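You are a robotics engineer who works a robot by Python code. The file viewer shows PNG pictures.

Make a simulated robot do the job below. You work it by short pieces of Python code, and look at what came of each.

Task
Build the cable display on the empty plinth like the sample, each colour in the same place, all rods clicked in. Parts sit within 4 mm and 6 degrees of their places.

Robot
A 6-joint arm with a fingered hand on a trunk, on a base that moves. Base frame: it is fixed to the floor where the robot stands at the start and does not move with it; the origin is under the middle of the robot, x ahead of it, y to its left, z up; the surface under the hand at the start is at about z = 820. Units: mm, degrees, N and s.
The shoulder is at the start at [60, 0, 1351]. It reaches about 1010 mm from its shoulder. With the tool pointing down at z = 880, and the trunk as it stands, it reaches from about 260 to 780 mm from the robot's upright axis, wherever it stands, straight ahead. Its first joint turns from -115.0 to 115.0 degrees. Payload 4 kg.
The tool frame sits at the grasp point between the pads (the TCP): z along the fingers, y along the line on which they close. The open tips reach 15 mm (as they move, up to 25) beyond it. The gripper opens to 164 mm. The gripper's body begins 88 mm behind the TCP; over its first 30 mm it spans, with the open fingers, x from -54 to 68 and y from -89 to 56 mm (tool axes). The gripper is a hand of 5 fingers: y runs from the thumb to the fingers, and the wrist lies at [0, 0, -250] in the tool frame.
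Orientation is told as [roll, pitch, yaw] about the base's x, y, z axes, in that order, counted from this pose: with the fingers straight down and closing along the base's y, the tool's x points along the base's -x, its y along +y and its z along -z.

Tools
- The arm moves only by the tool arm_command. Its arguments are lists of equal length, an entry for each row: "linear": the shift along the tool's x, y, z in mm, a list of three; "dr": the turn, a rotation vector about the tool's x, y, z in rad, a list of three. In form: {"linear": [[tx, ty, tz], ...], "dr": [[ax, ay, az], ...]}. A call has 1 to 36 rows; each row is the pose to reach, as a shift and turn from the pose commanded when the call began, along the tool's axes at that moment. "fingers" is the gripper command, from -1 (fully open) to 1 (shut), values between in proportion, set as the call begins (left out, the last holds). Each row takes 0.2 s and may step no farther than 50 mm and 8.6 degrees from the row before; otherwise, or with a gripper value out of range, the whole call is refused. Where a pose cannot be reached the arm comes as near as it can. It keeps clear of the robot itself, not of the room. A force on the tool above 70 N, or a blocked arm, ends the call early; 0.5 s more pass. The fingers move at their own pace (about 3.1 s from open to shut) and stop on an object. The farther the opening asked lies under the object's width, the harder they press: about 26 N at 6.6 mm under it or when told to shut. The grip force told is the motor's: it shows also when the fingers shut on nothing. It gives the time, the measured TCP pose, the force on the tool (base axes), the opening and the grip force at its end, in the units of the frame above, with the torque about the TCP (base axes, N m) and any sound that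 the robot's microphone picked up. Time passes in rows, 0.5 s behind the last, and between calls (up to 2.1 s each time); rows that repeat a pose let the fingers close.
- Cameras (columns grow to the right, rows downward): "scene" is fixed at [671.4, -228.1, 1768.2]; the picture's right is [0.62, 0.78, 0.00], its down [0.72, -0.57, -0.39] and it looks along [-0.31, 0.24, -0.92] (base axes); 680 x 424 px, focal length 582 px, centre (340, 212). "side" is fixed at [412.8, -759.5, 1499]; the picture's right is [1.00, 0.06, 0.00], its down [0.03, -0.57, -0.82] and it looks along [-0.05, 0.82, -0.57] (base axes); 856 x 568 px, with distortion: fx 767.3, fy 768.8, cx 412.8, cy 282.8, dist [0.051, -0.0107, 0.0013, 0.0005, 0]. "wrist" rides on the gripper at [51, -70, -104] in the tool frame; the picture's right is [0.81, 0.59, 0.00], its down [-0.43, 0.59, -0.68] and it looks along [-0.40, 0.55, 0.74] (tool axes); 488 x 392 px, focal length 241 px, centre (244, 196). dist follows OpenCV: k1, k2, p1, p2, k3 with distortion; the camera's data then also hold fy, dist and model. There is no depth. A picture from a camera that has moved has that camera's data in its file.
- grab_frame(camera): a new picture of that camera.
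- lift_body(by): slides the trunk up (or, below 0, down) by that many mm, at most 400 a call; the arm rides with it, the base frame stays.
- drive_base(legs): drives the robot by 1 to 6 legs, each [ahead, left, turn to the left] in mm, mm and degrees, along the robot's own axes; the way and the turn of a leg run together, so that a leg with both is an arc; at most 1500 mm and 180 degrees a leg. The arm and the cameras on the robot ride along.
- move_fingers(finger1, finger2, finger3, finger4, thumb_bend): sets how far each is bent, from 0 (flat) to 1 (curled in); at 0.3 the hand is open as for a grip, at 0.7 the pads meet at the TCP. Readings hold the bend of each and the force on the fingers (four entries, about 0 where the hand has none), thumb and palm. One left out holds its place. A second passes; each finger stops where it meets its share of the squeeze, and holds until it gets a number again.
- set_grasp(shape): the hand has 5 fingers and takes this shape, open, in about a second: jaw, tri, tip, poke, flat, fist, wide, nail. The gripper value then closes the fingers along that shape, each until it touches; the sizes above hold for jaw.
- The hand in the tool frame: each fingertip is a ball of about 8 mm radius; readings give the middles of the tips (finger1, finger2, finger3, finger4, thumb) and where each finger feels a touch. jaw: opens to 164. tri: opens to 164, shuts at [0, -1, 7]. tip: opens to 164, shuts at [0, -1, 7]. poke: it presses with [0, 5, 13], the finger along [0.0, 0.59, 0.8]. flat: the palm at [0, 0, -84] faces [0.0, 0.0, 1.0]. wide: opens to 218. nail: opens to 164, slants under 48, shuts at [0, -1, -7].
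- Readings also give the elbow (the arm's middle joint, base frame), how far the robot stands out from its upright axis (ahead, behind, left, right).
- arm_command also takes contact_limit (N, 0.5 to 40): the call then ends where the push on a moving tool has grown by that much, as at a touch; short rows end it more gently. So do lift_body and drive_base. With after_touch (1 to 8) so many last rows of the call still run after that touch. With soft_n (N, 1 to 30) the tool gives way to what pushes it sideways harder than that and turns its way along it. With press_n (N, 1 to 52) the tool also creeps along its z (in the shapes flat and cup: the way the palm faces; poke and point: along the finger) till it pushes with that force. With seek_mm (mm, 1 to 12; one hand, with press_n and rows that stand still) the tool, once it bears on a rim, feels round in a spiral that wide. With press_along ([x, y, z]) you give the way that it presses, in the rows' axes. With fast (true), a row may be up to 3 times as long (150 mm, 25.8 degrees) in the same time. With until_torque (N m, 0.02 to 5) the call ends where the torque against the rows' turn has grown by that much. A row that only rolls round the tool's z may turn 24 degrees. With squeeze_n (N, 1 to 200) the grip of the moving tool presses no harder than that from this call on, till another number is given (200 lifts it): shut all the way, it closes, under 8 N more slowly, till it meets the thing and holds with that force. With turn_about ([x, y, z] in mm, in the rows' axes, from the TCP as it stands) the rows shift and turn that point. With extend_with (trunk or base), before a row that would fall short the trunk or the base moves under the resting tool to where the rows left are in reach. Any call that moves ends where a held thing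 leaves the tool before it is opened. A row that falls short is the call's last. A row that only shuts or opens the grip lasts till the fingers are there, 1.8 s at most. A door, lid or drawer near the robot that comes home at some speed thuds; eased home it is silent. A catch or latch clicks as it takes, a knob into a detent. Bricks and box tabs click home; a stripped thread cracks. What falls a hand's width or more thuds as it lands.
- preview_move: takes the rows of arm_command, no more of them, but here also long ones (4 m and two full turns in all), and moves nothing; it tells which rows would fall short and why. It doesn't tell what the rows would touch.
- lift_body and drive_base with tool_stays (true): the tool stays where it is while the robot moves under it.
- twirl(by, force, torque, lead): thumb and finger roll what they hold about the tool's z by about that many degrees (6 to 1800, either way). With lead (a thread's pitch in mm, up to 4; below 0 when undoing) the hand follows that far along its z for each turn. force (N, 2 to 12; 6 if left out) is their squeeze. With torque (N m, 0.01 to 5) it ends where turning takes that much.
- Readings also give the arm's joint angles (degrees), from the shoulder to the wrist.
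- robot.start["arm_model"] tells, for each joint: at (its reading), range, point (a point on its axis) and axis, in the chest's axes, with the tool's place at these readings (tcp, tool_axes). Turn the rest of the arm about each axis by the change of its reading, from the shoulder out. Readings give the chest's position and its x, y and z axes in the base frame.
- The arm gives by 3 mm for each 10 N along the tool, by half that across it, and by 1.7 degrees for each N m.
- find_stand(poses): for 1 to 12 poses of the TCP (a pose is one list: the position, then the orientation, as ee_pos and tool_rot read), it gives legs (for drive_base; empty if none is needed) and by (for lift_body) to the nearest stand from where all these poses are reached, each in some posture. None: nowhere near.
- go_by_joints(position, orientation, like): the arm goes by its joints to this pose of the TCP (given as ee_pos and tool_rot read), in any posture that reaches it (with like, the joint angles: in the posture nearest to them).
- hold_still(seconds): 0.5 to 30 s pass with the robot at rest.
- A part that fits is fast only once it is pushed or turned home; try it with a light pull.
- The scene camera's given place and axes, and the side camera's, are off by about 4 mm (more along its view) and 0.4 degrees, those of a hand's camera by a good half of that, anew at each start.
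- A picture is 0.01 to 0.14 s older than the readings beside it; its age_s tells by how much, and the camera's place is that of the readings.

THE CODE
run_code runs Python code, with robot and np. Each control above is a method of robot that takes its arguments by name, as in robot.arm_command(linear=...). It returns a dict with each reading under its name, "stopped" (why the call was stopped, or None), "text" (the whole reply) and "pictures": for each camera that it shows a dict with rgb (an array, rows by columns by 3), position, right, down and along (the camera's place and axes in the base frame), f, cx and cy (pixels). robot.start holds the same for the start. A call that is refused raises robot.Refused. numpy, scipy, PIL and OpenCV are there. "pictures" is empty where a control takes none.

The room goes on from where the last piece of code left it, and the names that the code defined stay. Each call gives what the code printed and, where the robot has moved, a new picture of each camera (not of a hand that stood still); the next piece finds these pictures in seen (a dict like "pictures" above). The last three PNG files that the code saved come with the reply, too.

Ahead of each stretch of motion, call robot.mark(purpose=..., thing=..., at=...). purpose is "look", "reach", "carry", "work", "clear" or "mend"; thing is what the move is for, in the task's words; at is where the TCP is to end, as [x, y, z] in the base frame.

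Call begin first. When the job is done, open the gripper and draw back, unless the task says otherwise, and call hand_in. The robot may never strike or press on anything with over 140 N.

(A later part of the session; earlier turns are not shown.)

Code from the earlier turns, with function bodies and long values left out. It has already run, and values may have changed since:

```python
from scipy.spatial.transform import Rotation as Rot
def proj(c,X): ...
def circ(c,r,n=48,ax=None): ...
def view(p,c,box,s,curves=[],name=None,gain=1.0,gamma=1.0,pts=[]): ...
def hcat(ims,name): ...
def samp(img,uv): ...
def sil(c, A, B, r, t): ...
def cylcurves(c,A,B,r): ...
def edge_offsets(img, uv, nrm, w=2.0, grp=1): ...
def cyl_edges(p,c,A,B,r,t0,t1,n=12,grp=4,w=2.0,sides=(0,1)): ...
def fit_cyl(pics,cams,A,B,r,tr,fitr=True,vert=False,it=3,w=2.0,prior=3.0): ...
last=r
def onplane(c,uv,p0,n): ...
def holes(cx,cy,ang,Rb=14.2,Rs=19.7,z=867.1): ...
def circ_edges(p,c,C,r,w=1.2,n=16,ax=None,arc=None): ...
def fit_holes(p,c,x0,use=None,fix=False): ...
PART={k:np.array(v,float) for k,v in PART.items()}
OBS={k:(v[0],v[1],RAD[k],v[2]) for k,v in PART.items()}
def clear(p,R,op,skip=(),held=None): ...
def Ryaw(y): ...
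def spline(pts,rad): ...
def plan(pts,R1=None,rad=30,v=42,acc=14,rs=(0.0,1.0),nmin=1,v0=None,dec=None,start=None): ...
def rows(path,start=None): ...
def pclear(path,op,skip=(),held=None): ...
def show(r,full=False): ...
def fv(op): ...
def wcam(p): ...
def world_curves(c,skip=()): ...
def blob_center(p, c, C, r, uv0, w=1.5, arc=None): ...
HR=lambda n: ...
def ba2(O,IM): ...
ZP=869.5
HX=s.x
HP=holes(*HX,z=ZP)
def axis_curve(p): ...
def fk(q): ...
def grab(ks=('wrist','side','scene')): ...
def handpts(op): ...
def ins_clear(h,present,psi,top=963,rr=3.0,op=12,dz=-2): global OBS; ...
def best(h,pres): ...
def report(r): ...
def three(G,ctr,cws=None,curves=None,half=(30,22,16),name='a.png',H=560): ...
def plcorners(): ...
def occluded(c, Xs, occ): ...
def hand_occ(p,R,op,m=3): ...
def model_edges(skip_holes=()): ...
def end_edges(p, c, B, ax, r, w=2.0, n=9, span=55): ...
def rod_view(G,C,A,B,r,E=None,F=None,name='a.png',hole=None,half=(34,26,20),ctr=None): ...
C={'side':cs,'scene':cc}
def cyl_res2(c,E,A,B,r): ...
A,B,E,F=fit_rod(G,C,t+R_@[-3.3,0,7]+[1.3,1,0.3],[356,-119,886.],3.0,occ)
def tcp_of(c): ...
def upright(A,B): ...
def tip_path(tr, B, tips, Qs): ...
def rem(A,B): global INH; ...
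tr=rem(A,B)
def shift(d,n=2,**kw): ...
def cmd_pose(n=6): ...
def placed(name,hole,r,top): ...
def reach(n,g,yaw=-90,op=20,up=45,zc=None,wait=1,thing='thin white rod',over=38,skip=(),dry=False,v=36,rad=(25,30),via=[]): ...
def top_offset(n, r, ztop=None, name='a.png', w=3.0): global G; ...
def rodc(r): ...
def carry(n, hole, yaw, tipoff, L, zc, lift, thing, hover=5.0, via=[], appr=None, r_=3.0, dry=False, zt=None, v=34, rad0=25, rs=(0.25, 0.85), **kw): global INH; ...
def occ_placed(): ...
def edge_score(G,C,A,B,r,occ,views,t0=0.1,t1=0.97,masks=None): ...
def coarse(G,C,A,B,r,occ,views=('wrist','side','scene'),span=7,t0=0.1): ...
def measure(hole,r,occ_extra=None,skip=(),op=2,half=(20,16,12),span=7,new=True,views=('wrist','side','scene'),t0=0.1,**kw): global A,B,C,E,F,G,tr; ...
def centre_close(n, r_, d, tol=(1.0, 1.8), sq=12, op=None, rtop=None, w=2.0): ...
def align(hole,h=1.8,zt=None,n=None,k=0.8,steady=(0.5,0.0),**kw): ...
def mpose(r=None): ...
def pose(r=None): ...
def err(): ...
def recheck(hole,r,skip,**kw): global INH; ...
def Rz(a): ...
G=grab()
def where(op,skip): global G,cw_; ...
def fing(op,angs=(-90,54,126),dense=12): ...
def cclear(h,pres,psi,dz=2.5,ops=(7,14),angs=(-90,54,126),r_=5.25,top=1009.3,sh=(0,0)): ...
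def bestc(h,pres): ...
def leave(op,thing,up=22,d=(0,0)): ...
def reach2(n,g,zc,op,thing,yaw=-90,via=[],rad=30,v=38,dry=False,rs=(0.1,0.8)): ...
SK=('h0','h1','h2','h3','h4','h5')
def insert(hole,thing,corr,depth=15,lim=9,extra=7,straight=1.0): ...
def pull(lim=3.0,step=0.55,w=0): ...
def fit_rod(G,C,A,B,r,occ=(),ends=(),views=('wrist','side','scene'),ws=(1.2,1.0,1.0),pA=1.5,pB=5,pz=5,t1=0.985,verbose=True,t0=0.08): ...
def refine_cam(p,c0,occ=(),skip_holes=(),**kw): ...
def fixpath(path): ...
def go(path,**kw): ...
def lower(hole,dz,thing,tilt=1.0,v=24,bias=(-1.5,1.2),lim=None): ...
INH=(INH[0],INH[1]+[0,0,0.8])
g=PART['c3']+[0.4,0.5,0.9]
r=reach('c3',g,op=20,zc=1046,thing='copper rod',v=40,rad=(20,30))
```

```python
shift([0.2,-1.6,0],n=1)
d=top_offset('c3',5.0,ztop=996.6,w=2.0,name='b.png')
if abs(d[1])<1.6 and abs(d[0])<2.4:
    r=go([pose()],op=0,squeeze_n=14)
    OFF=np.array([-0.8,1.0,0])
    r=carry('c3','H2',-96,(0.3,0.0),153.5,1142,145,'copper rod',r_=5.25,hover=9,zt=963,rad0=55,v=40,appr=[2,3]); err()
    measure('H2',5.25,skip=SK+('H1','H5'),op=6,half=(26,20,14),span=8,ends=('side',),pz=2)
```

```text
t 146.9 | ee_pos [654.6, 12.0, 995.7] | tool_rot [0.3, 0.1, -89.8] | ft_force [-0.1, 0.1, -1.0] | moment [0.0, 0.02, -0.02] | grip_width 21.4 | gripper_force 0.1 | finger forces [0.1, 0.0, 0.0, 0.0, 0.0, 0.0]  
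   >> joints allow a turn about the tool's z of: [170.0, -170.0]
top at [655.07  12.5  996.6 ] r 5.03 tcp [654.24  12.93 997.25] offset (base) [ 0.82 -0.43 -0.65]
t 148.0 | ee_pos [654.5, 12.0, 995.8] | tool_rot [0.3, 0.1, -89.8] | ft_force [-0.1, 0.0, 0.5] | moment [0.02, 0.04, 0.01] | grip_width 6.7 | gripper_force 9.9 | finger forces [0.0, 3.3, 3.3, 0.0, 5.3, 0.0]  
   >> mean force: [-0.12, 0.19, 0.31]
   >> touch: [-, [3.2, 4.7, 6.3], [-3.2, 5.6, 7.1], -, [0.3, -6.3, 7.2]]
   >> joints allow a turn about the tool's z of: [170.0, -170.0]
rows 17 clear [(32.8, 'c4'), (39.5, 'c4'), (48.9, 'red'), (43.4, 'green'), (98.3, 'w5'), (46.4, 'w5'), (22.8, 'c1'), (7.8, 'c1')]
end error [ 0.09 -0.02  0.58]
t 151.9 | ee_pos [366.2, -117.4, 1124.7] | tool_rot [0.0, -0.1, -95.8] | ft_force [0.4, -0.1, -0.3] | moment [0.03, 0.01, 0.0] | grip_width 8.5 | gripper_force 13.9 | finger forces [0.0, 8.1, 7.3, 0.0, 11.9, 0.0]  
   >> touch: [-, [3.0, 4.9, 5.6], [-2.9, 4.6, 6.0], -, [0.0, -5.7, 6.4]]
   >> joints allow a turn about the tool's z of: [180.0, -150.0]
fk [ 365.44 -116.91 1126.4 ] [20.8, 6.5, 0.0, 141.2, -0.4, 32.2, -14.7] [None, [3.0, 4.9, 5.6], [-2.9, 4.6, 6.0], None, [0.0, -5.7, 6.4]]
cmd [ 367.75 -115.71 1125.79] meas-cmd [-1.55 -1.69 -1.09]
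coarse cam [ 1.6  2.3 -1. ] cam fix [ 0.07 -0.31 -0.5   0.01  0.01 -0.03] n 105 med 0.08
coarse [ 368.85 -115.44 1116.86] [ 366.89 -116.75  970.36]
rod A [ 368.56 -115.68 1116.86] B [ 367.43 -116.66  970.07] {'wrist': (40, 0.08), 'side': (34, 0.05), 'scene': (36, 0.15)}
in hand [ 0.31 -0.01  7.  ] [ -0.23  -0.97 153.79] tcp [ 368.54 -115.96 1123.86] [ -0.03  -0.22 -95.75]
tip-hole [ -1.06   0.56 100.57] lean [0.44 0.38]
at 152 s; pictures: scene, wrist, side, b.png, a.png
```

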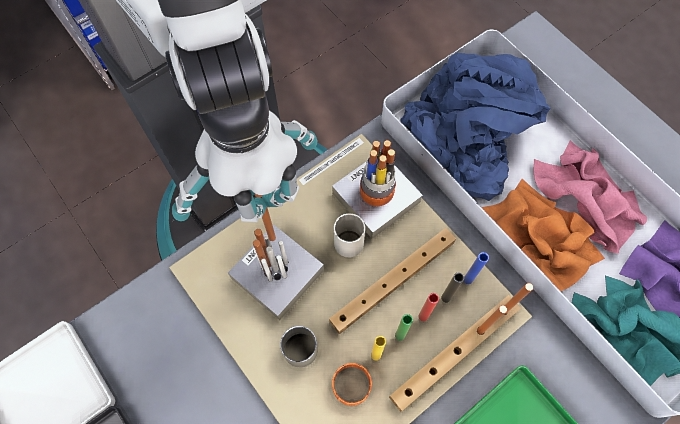

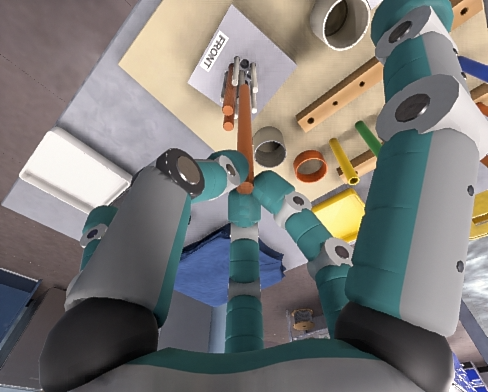

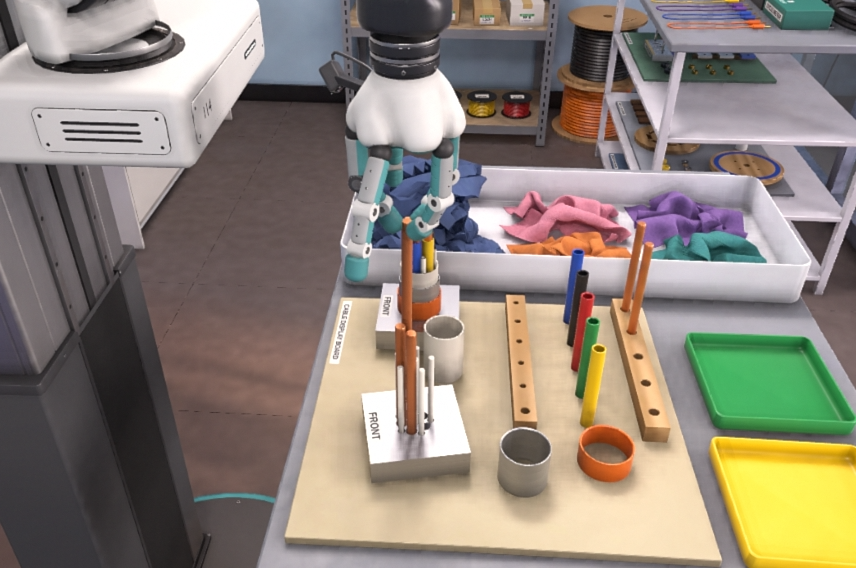

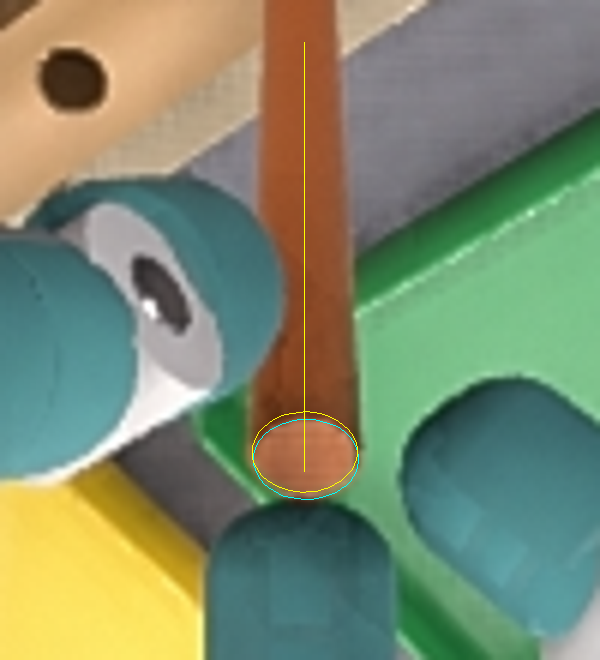

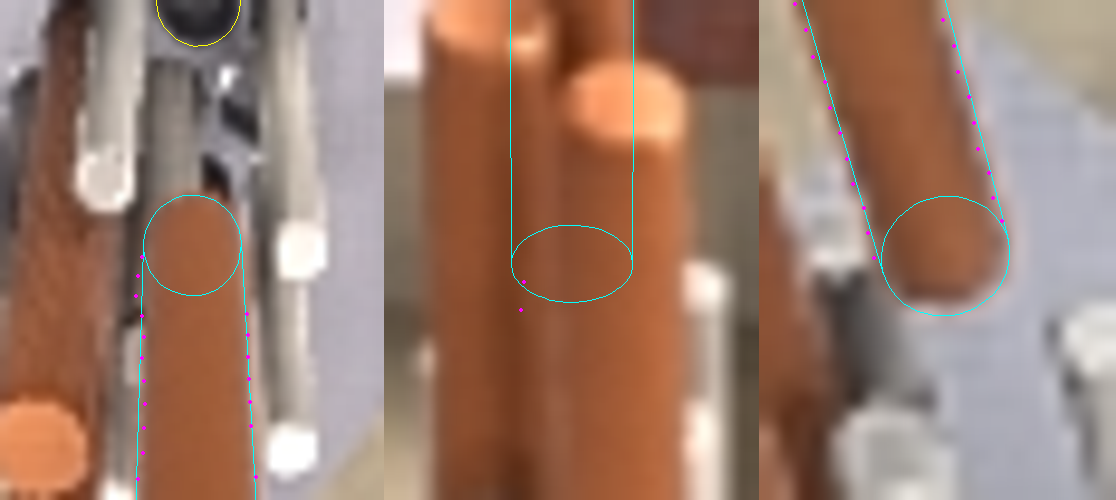

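```python
r=lower('H2',98,'copper rod',tilt=0,bias=(-1.2,0.6))
INH=(INH[0],np.r_[INH[1][:2],153.2])
recheck('H2',5.25,SK+('H1','H5'),op=6,half=(26,20,14))
```

```text
t 154.0 | ee_pos [367.5, -114.6, 1028.0] | tool_rot [0.0, -0.1, -95.8] | ft_force [-0.2, -0.5, -0.5] | moment [0.01, -0.01, 0.02] | grip_width 8.8 | gripper_force 14.0 | finger forces [0.1, 8.8, 7.8, 0.0, 12.0, 0.1]  
   >> touch: [-, [3.1, 5.0, 6.2], [-2.5, 4.8, 6.9], -, [0.0, -5.3, 5.5]]
   >> joints allow a turn about the tool's z of: [190.0, -160.0]
cmd [ 367.65 -115.71 1027.79] meas-cmd [-0.15  1.11  0.21]
coarse cam [ 2.3  2.3 -1. ] cam fix [ 0.05 -0.32 -0.98 -0.01 -0.06  0.04] n 76 med 0.08
rod A [ 369.16 -114.28 1019.94] B [ 368.18 -115.07  873.74] {'wrist': (29, 0.07), 'scene': (3, 0.22)}
in hand [ 0.23 -0.44  7.  ] [ -0.05  -1.35 153.2 ] tcp [ 369.58 -114.52 1026.94] [  0.01  -0.24 -95.84]
tip-hole [-0.31  2.14  4.24] lean [0.38 0.31]
at 154 s; pictures: scene, wrist, side, a.png
```

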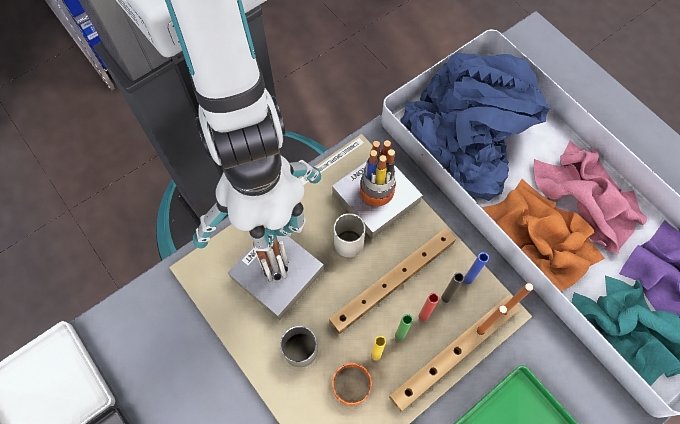

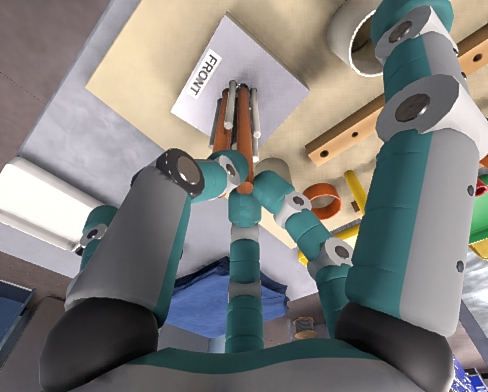

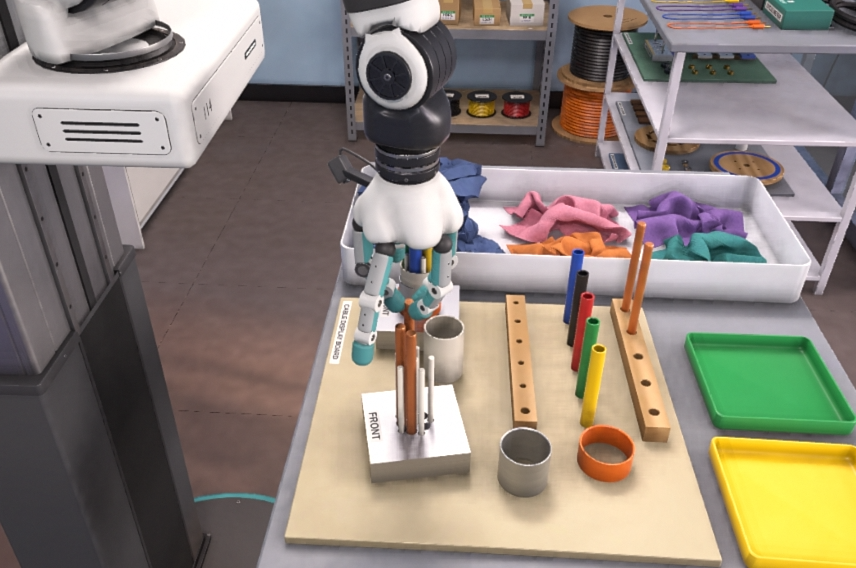

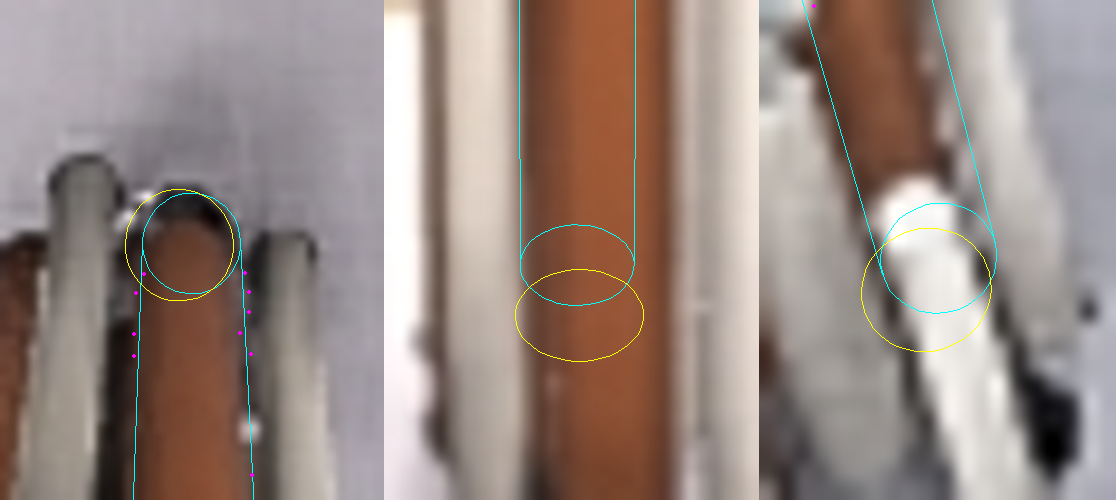

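```python
cw_=C['wrist']
cn=plcorners()
def placed_curves(c):
    o=[np.array(cn+cn[:1])]
    for k,v in OBS.items():
        if k in PART and np.hypot(v[0]-HX[0],v[1]-HX[1])<25:
            s_=sil(c,[v[0],v[1],ZP],[v[0],v[1],v[3]],v[2],np.array([0,1.])); o+=[s_[0],s_[1],circ([v[0],v[1],v[3]],v[2])]
    return o+[(circ(HP[n],HR(n)),(255,255,0)) for n in HP]
hcat([view(G['wrist'],cw_,(165,5,320,175),5,placed_curves(cw_)),view(G['wrist'],cw_,(226,72,262,108),16)],'a.png')
```

```text
at 154 s; pictures: a.png
```

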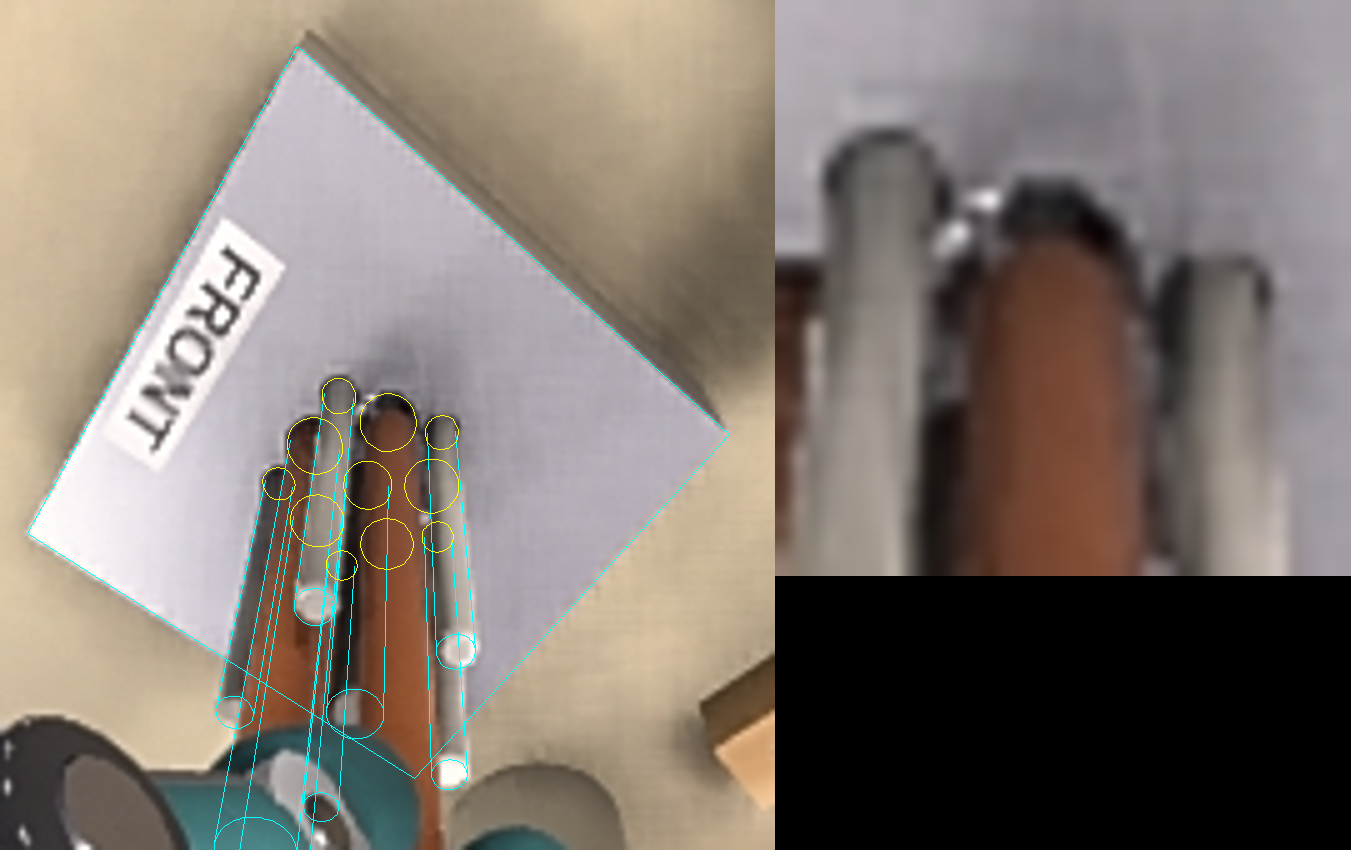

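```python
r=shift([-0.1,-0.8,-2.6],n=1); err()
recheck('H2',5.25,SK+('H1','H5'),op=6,half=(26,20,14))
def zoomw(ctr,h=18,s=16,name='b.png',curves=[]):
    u,v=np.round(proj(C['wrist'],ctr)); return view(G['wrist'],C['wrist'],(u-h,v-h,u+h,v+h),s,curves,name=name,gamma=0.7)
zoomw(HP['H2']);print(proj(C['wrist'],HP['H2']),proj(C['wrist'],B))
```

```text
t 154.5 | ee_pos [367.2, -115.5, 1027.5] | tool_rot [0.0, -0.1, -95.8] | ft_force [-0.8, -0.4, -1.4] | moment [0.05, -0.03, -0.02] | grip_width 8.8 | gripper_force 14.3 | finger forces [0.1, 8.8, 7.8, 0.1, 11.9, 0.1]  
   >> touch: [-, [2.9, 4.9, 5.4], [-3.4, 5.2, 6.5], -, [0.3, -5.3, 6.0]]
   >> joints allow a turn about the tool's z of: [190.0, -160.0]
cmd [ 367.5  -116.46 1025.04] meas-cmd [-0.3   0.96  2.46]
coarse cam [ 0.9  0.9 -1. ] cam fix [-0.22 -0.09 -0.08 -0.01 -0.01 -0.02] n 78 med 0.06
rod A [ 368.22 -114.55 1018.94] B [ 366.44 -115.63  872.74] {'wrist': (39, 0.08), 'scene': (1, 0.08)}
in hand [ 0.67 -0.52  7.  ] [ -0.12  -2.06 153.2 ] tcp [ 368.68 -115.24 1025.94] [ -0.04  -0.19 -95.79]
tip-hole [-2.05  1.59  3.24] lean [0.7  0.43]
[243.68  90.32] [243.48  88.85]
at 155 s; pictures: scene, wrist, side, a.png, b.png
```

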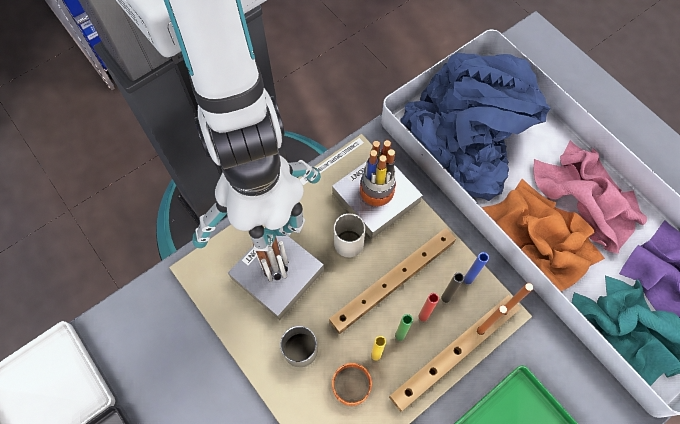

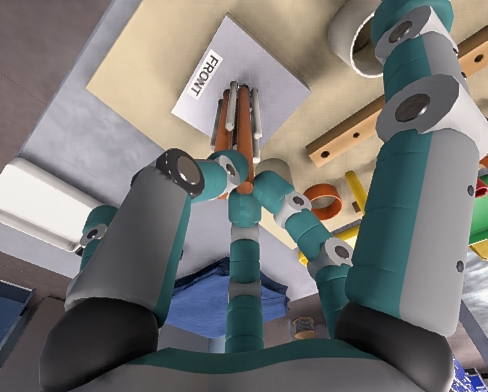

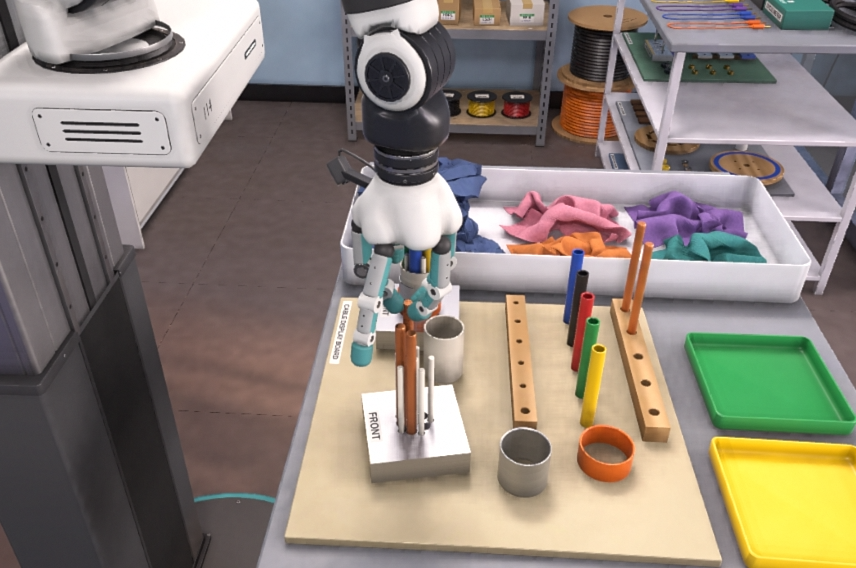

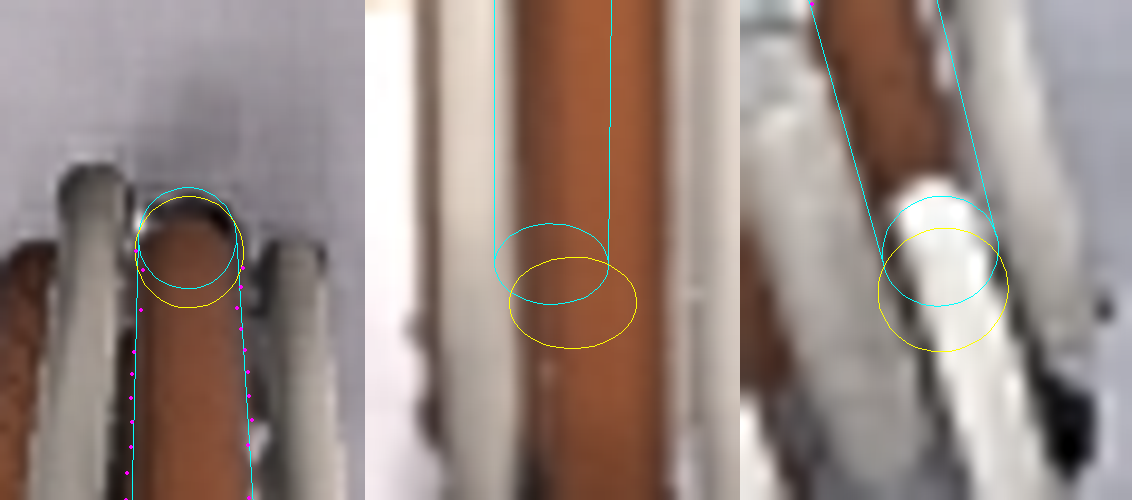

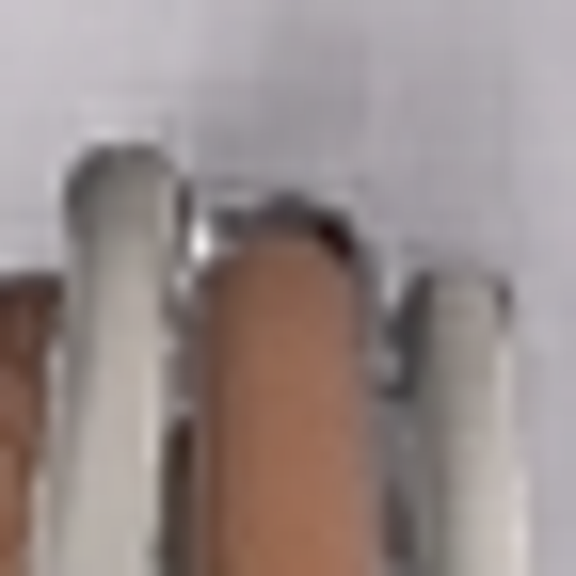

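```python
r=insert('H2','copper rod',(0.15,-0.1),lim=9,straight=0.3)
if 'snap' in r['text']: r=pull(w=0.6)
```

```text
t 157.1 | ee_pos [367.6, -118.3, 1006.8] | tool_rot [-0.1, -0.1, -95.8] | ft_force [-2.1, -1.1, 0.8] | moment [-0.03, 0.04, 0.02] | grip_width 8.6 | gripper_force 14.0 | finger forces [0.0, 8.4, 7.6, 0.0, 13.8, 0.0] | STOP stopped in row 10: the force on the tool changed by as much as was asked; the commanded pose now lies on the row's line, as far along as the tool got
   >> touch: [-, [2.9, 4.7, 6.3], [-2.5, 5.2, 6.6], -, [-0.1, -6.0, 5.8]]
   >> joints allow a turn about the tool's z of: [190.0, -160.0]
   >> heard: snap
   >> stopped in row 10: the force on the tool changed by as much as was asked; the commanded pose now lies on the row's line, as far along as the tool got
depth 15.0
t 159.0 | ee_pos [368.2, -118.2, 1008.2] | tool_rot [-0.1, -0.1, -95.8] | ft_force [-1.0, 1.2, -1.0] | moment [0.0, 0.03, 0.0] | grip_width 7.6 | gripper_force 14.0 | finger forces [0.0, 7.8, 6.3, 0.1, 12.3, 0.0] | STOP stopped in row 7: the force on the tool changed by as much as was asked; the commanded pose now lies on the row's line, as far along as the tool got
   >> touch: [-, [2.9, 5.0, 6.2], [-3.8, 4.3, 6.3], -, [0.4, -5.5, 6.0]]
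   >> joints allow a turn about the tool's z of: [190.0, -160.0]
   >> stopped in row 7: the force on the tool changed by as much as was asked; the commanded pose now lies on the row's line, as far along as the tool got
rose 1.73
at 159 s; pictures: scene, wrist, side
```

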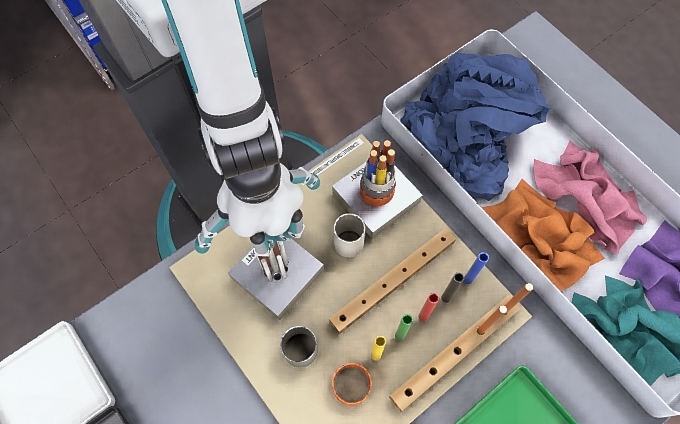

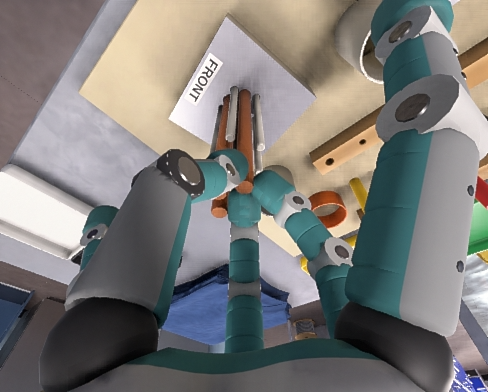

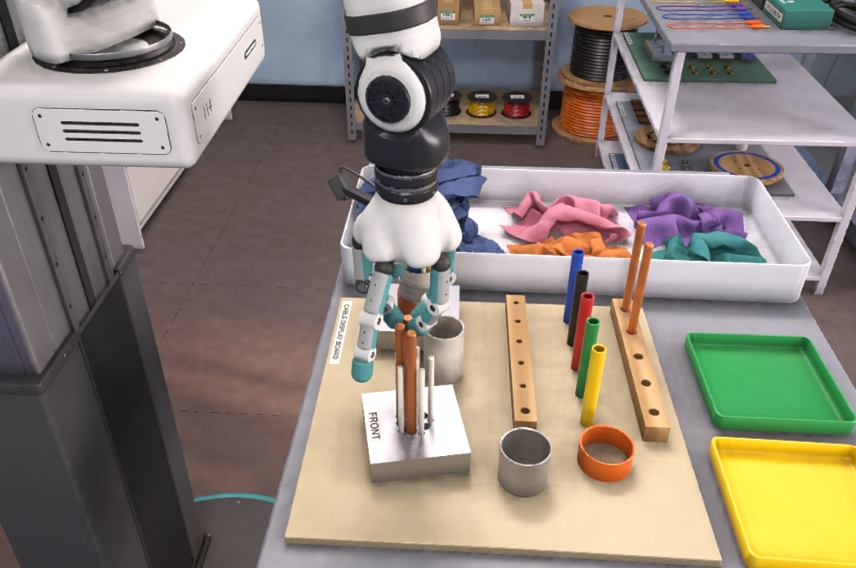

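```python
placed('c3','H2',5.25,1009.3)
g=PART['c4']+[0.4,-0.4,3.6]
r=reach('c4',g,op=18,zc=1047,thing='copper rod',v=40,rad=(20,30)); err()
d=top_offset('c4',5.0,ztop=996.6)
```

```text
rows 17 clear [(1.2, 'c2'), (22.1, 'c3'), (48.6, 'c2'), (87.1, 'green'), (78.6, 'red'), (57.7, 'c5'), (34.0, 'c5'), (27.8, 'c5')]
end error [ 0.61 -1.16  0.12]
t 163.5 | ee_pos [655.4, 61.8, 1000.3] | tool_rot [-0.2, 0.0, -90.2] | ft_force [0.2, -0.3, 0.0] | moment [0.01, 0.0, 0.0] | grip_width 20.1 | gripper_force 0.1 | finger forces [0.1, 0.0, 0.0, 0.0, 0.0, 0.0]  
   >> joints allow a turn about the tool's z of: [160.0, -170.0]
fk [ 650.94   60.76 1002.61] [-5.8, 52.5, 0.0, 87.1, 0.1, 40.5, 6.0] None
cmd [ 653.81   61.73 1000.42] meas-cmd [ 1.59  0.07 -0.12]
top at [654.63  61.65 996.6 ] r 4.87 tcp [ 654.8    60.74 1000.89] offset (base) [-0.17  0.91 -4.29]
at 164 s; pictures: scene, wrist, side, a.png
```

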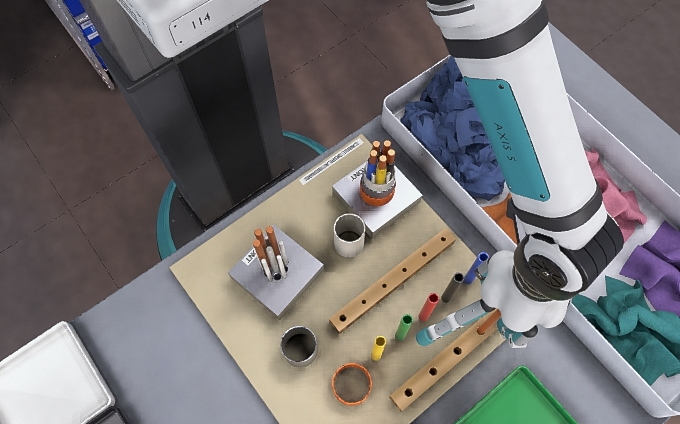

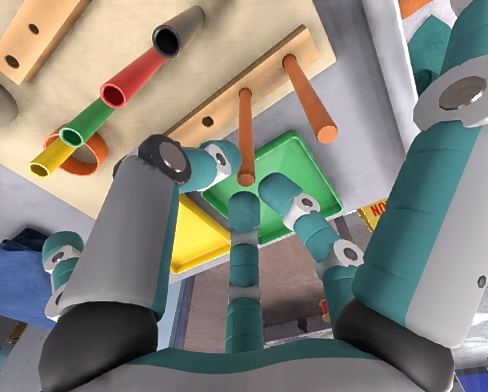

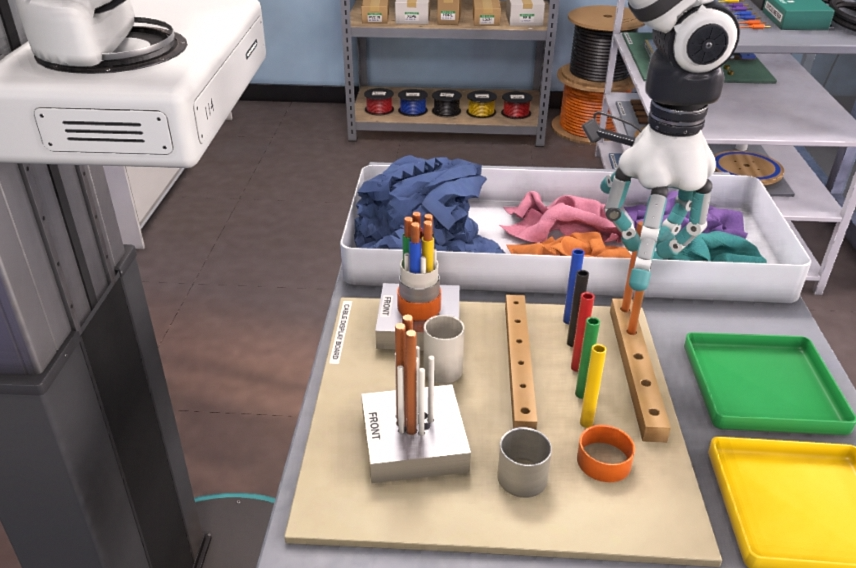

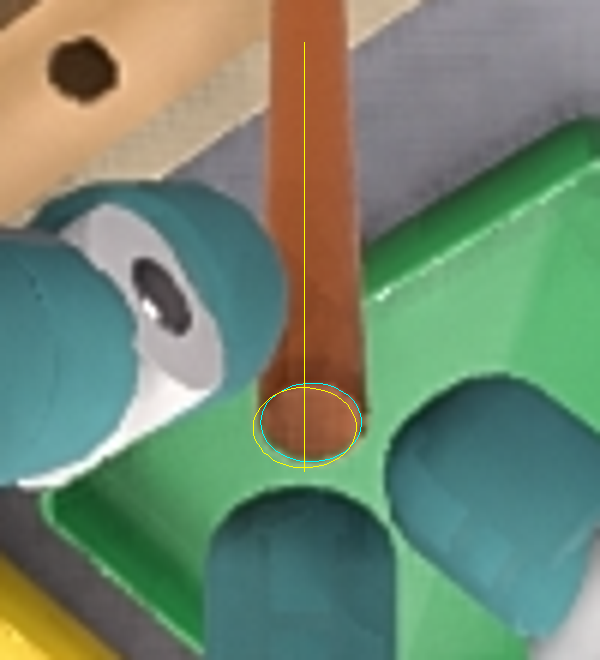

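```python
p,R=pose()
r=go([(p+[0,0.3,-0.5],R)]*2,op=0,squeeze_n=14)
G=grab(('wrist',)); c=wcam(G['wrist']); view(G['wrist'],c,(214,150,274,210),9,name='a.png')
```

```text
t 164.8 | ee_pos [654.1, 62.9, 1000.2] | tool_rot [-0.2, 0.0, -90.2] | ft_force [0.2, 0.4, -1.0] | moment [-0.02, 0.01, -0.02] | grip_width 7.0 | gripper_force 10.5 | finger forces [0.0, 7.1, 4.1, 0.1, 9.1, 0.0]  
   >> touch: [-, [4.2, 5.0, 7.0], [-0.8, 4.1, 6.4], -, [1.7, -6.2, 5.4]]
   >> joints allow a turn about the tool's z of: [160.0, -170.0]
at 165 s; pictures: scene, wrist, side, a.png
```

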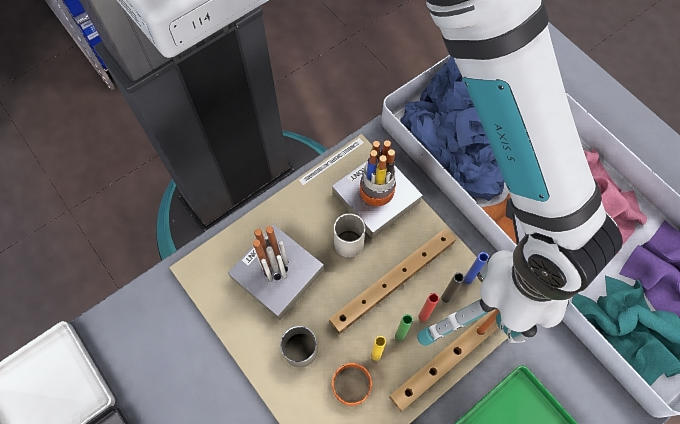

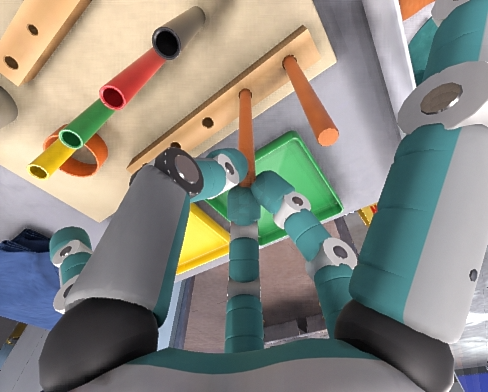

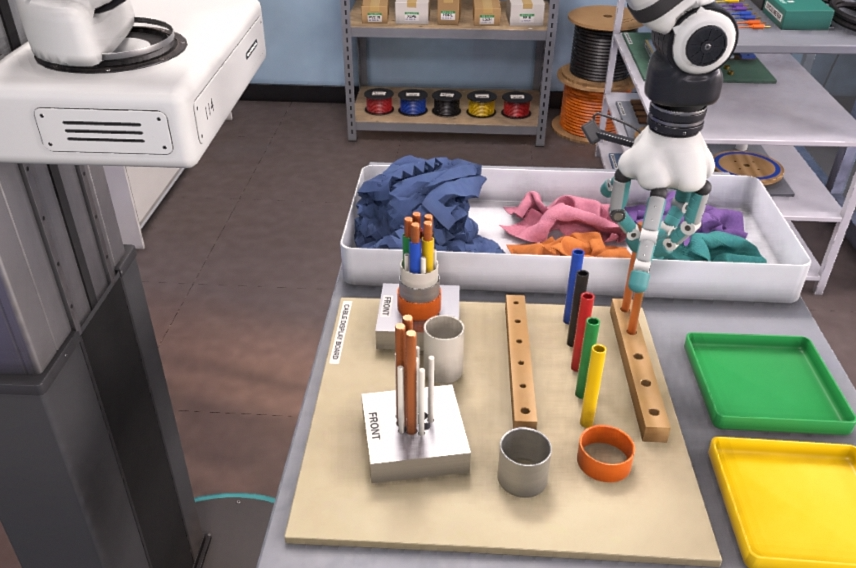

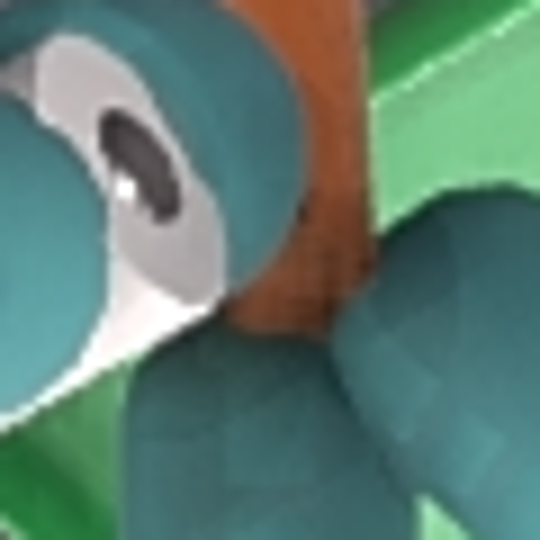

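```python
print(last['fingertips'])
def fing2(tips,dense=12,grow=0):
    out=[]
    for q in tips:
        q=np.array(q,float); e=q[:2]/np.linalg.norm(q[:2]); q[:2]+=grow*e; rho=np.linalg.norm(q[:2])
        for t in np.linspace(0,1,dense): out.append([*(e*(rho+t*16)),q[2]-21*t])
    return np.array(out)
def cclear2(h,pres,psi,tips,rod,dz,grow=0,top=1009.3,sh=(0,0)):
    Rr=Ryaw(psi); W=np.array([HP[h][0]+sh[0],HP[h][1]+sh[1],top+dz])+(fing2(tips,grow=grow)-[rod[0],rod[1],0])@Rr.T; best=99
    for k in pres:
        dr=np.hypot(W[:,0]-HP[k][0],W[:,1]-HP[k][1])-4.5; dzz=W[:,2]-(top-0.75)
        d=np.where((dr>0)&(dzz>0),np.hypot(dr,dzz),np.maximum(dr,dzz))-8.75; best=min(best,d.min())
    return round(float(best),1)
T3=[last['fingertips'][i] for i in (1,2,4)]
for h,pres in (('H3',['H1','H2','H5']),('H4',['H1','H2','H5'])):
    v=sorted([(cclear2(h,pres,ps,T3,(1.7,-0.3),3.2),cclear2(h,pres,ps,T3,(1.7,-0.3),3.2,grow=2.5),ps) for ps in range(-200,40,3)],reverse=True); print(h,v[:10])
```

```text
[[108.7, -34.8, -6.8], [6.7, 10.6, 6.9], [-5.8, 8.5, 6.3], [-108.3, -35.2, -7.1], [0.4, -11.2, 6.0]]
H3 [(1.6, 0.5, -2), (1.3, -0.2, -5), (0.9, 1.3, 1), (0.8, -0.9, -8), (0.3, 0.7, 4), (0.3, -1.5, -11), (0.3, -1.5, -47), (-0.1, -1.7, -44), (-0.2, -2.0, -14), (-0.2, -2.0, -50)]
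H4 [(1.1, 0.4, -8), (0.8, -0.5, -5), (0.5, 0.7, -11), (0.1, -1.3, -2), (-0.1, 0.0, -14), (-0.2, -2.0, -122), (-0.4, -1.5, -119), (-0.5, -2.1, 1), (-0.5, -2.2, -149), (-0.5, -2.5, -125)]
at 165 s; pictures: none, as the robot has not moved
```

```python
OFF=np.array([0.5,1.5,0])
r=carry('c4','H3',10,(0.3,-1.0),156.5,1146,146,'copper rod',r_=5.25,hover=9,zt=963,rad0=55,v=32,appr=[3,3],rs=(0.12,0.9)); err()
measure('H3',5.25,skip=SK+('H1','H5','H2'),op=6,half=(26,20,14),span=8,ends=('side','scene'),pz=2)
```

```text
rows 26 clear [(22.9, 'mat'), (39.5, 'c5'), (39.5, 'c5'), (50.2, 'c5'), (43.1, 'red'), (38.7, 'red'), (57.3, 'green'), (87.2, 'green'), (77.1, 'w5'), (44.8, 'w5'), (19.8, 'c3'), (7.3, 'c3'), (5.4, 'c3')]
end error [-0.37 -0.14 -1.38]
t 170.4 | ee_pos [383.8, -119.7, 1129.1] | tool_rot [-0.1, -0.2, 9.9] | ft_force [-0.3, -0.2, -0.8] | moment [-0.02, 0.04, -0.01] | grip_width 6.8 | gripper_force 13.8 | finger forces [0.1, 11.1, 4.4, 0.0, 12.9, 0.0]  
   >> touch: [-, [4.2, 3.8, 7.0], [-0.9, 4.0, 5.7], -, [2.8, -6.8, 5.9]]
   >> joints allow a turn about the tool's z of: [290.0, -50.0]
fk [ 381.67 -119.5  1130.72] [20.5, 7.8, 0.0, 138.5, 0.2, 33.5, -120.6] [None, [4.2, 3.8, 7.0], [-0.9, 4.0, 5.7], None, [2.8, -6.8, 5.9]]
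cmd [ 384.47 -118.48 1128.82] meas-cmd [-0.67 -1.22  0.28]
coarse cam [ 0.9 -1.2 -2.5] cam fix [ 0.11  0.05  0.05 -0.   -0.02  0.03] n 68 med 0.08
coarse [ 382.   -120.14 1120.19] [ 386.72 -116.74  970.7 ]
rod A [ 382.52 -119.37 1120.19] B [ 386.52 -116.16  972.89] {'wrist': (44, 0.06), 'side': (45, 0.04), 'scene': (18, 0.26)}
in hand [0.87 0.62 7.  ] [ -3.22   3.08 154.31] tcp [ 383.46 -119.84 1127.19] [ 0.   -0.16  9.92]
tip-hole [  1.8    2.93 103.39] lean [-1.56 -1.25]
at 170 s; pictures: scene, wrist, side, a.png
```

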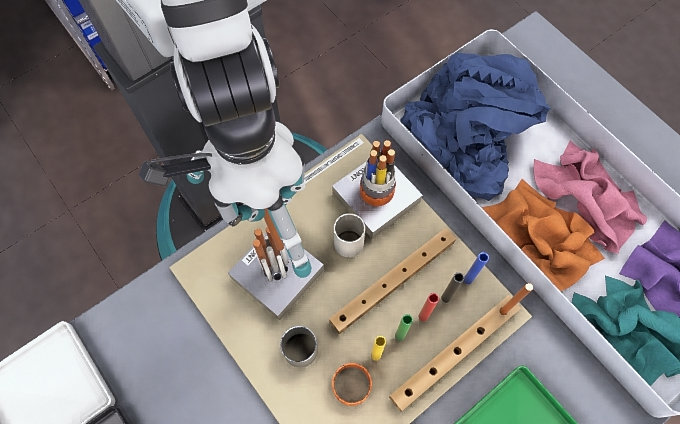

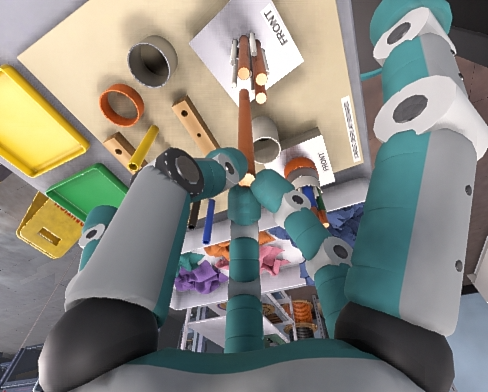

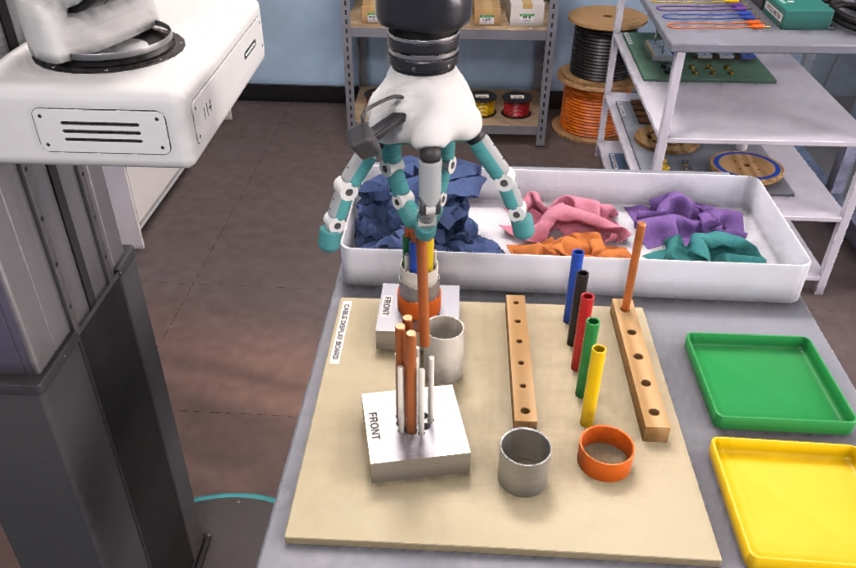

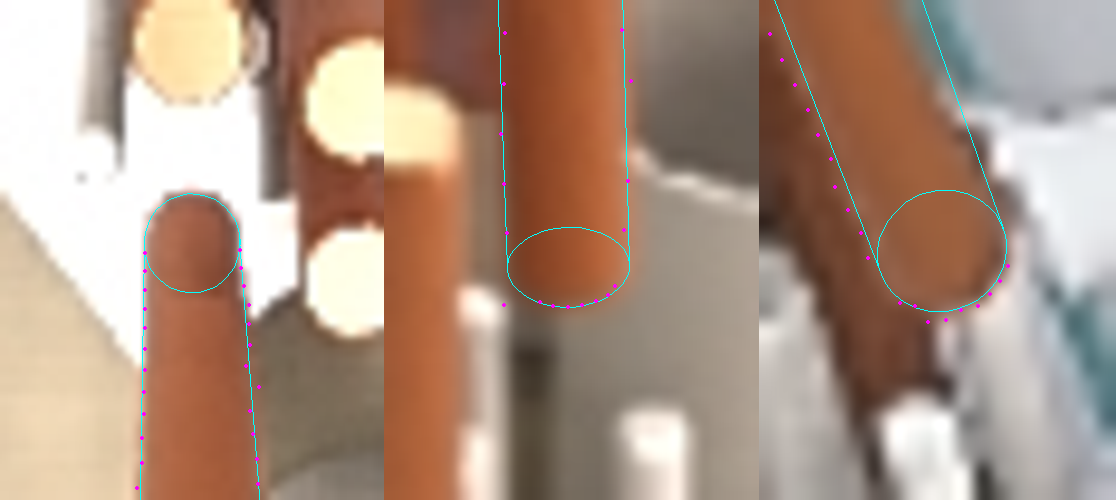

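```python
A=A+[-0.2,-0.9,0]; tr=rem(A,B)
r=lower('H3',99.5,'copper rod',bias=(-1.0,0.6))
INH=(INH[0],INH[1]+[0,0,0.8])
recheck('H3',5.25,SK+('H1','H5','H2'),op=6,half=(26,20,14))
```

```text
in hand [ 1.22 -0.23  7.  ] [ -3.22   3.08 154.31] tcp [ 383.46 -119.84 1127.19] [ 0.   -0.16  9.92]
t 172.6 | ee_pos [384.8, -116.5, 1030.1] | tool_rot [-1.3, 1.7, 9.8] | ft_force [0.0, -0.6, -0.6] | moment [0.01, 0.0, 0.03] | grip_width 6.1 | gripper_force 13.7 | finger forces [0.0, 11.6, 4.0, 0.0, 13.1, 0.1]  
   >> touch: [-, [4.5, 4.0, 7.1], [-1.0, 4.2, 6.4], -, [1.7, -7.0, 6.9]]
   >> joints allow a turn about the tool's z of: [280.0, -60.0]
cmd [ 385.83 -116.33 1029.37] meas-cmd [-1.03 -0.17  0.73]
coarse cam [ 0.2 -2.6 -1. ] cam fix [ 0.06 -0.04  0.4  -0.    0.01  0.04] n 68 med 0.08
rod A [ 383.69 -117.08 1022.2 ] B [ 382.88 -117.93  873.99] {'wrist': (9, 0.04), 'side': (12, 0.08), 'scene': (20, 0.07)}
in hand [ 1.47 -0.47  7.01] [ -1.83   2.01 155.18] tcp [ 385.23 -116.19 1029.16] [-1.23  1.64  9.83]
tip-hole [-1.84  1.16  4.49] lean [0.31 0.33]
at 173 s; pictures: scene, wrist, side, a.png
```

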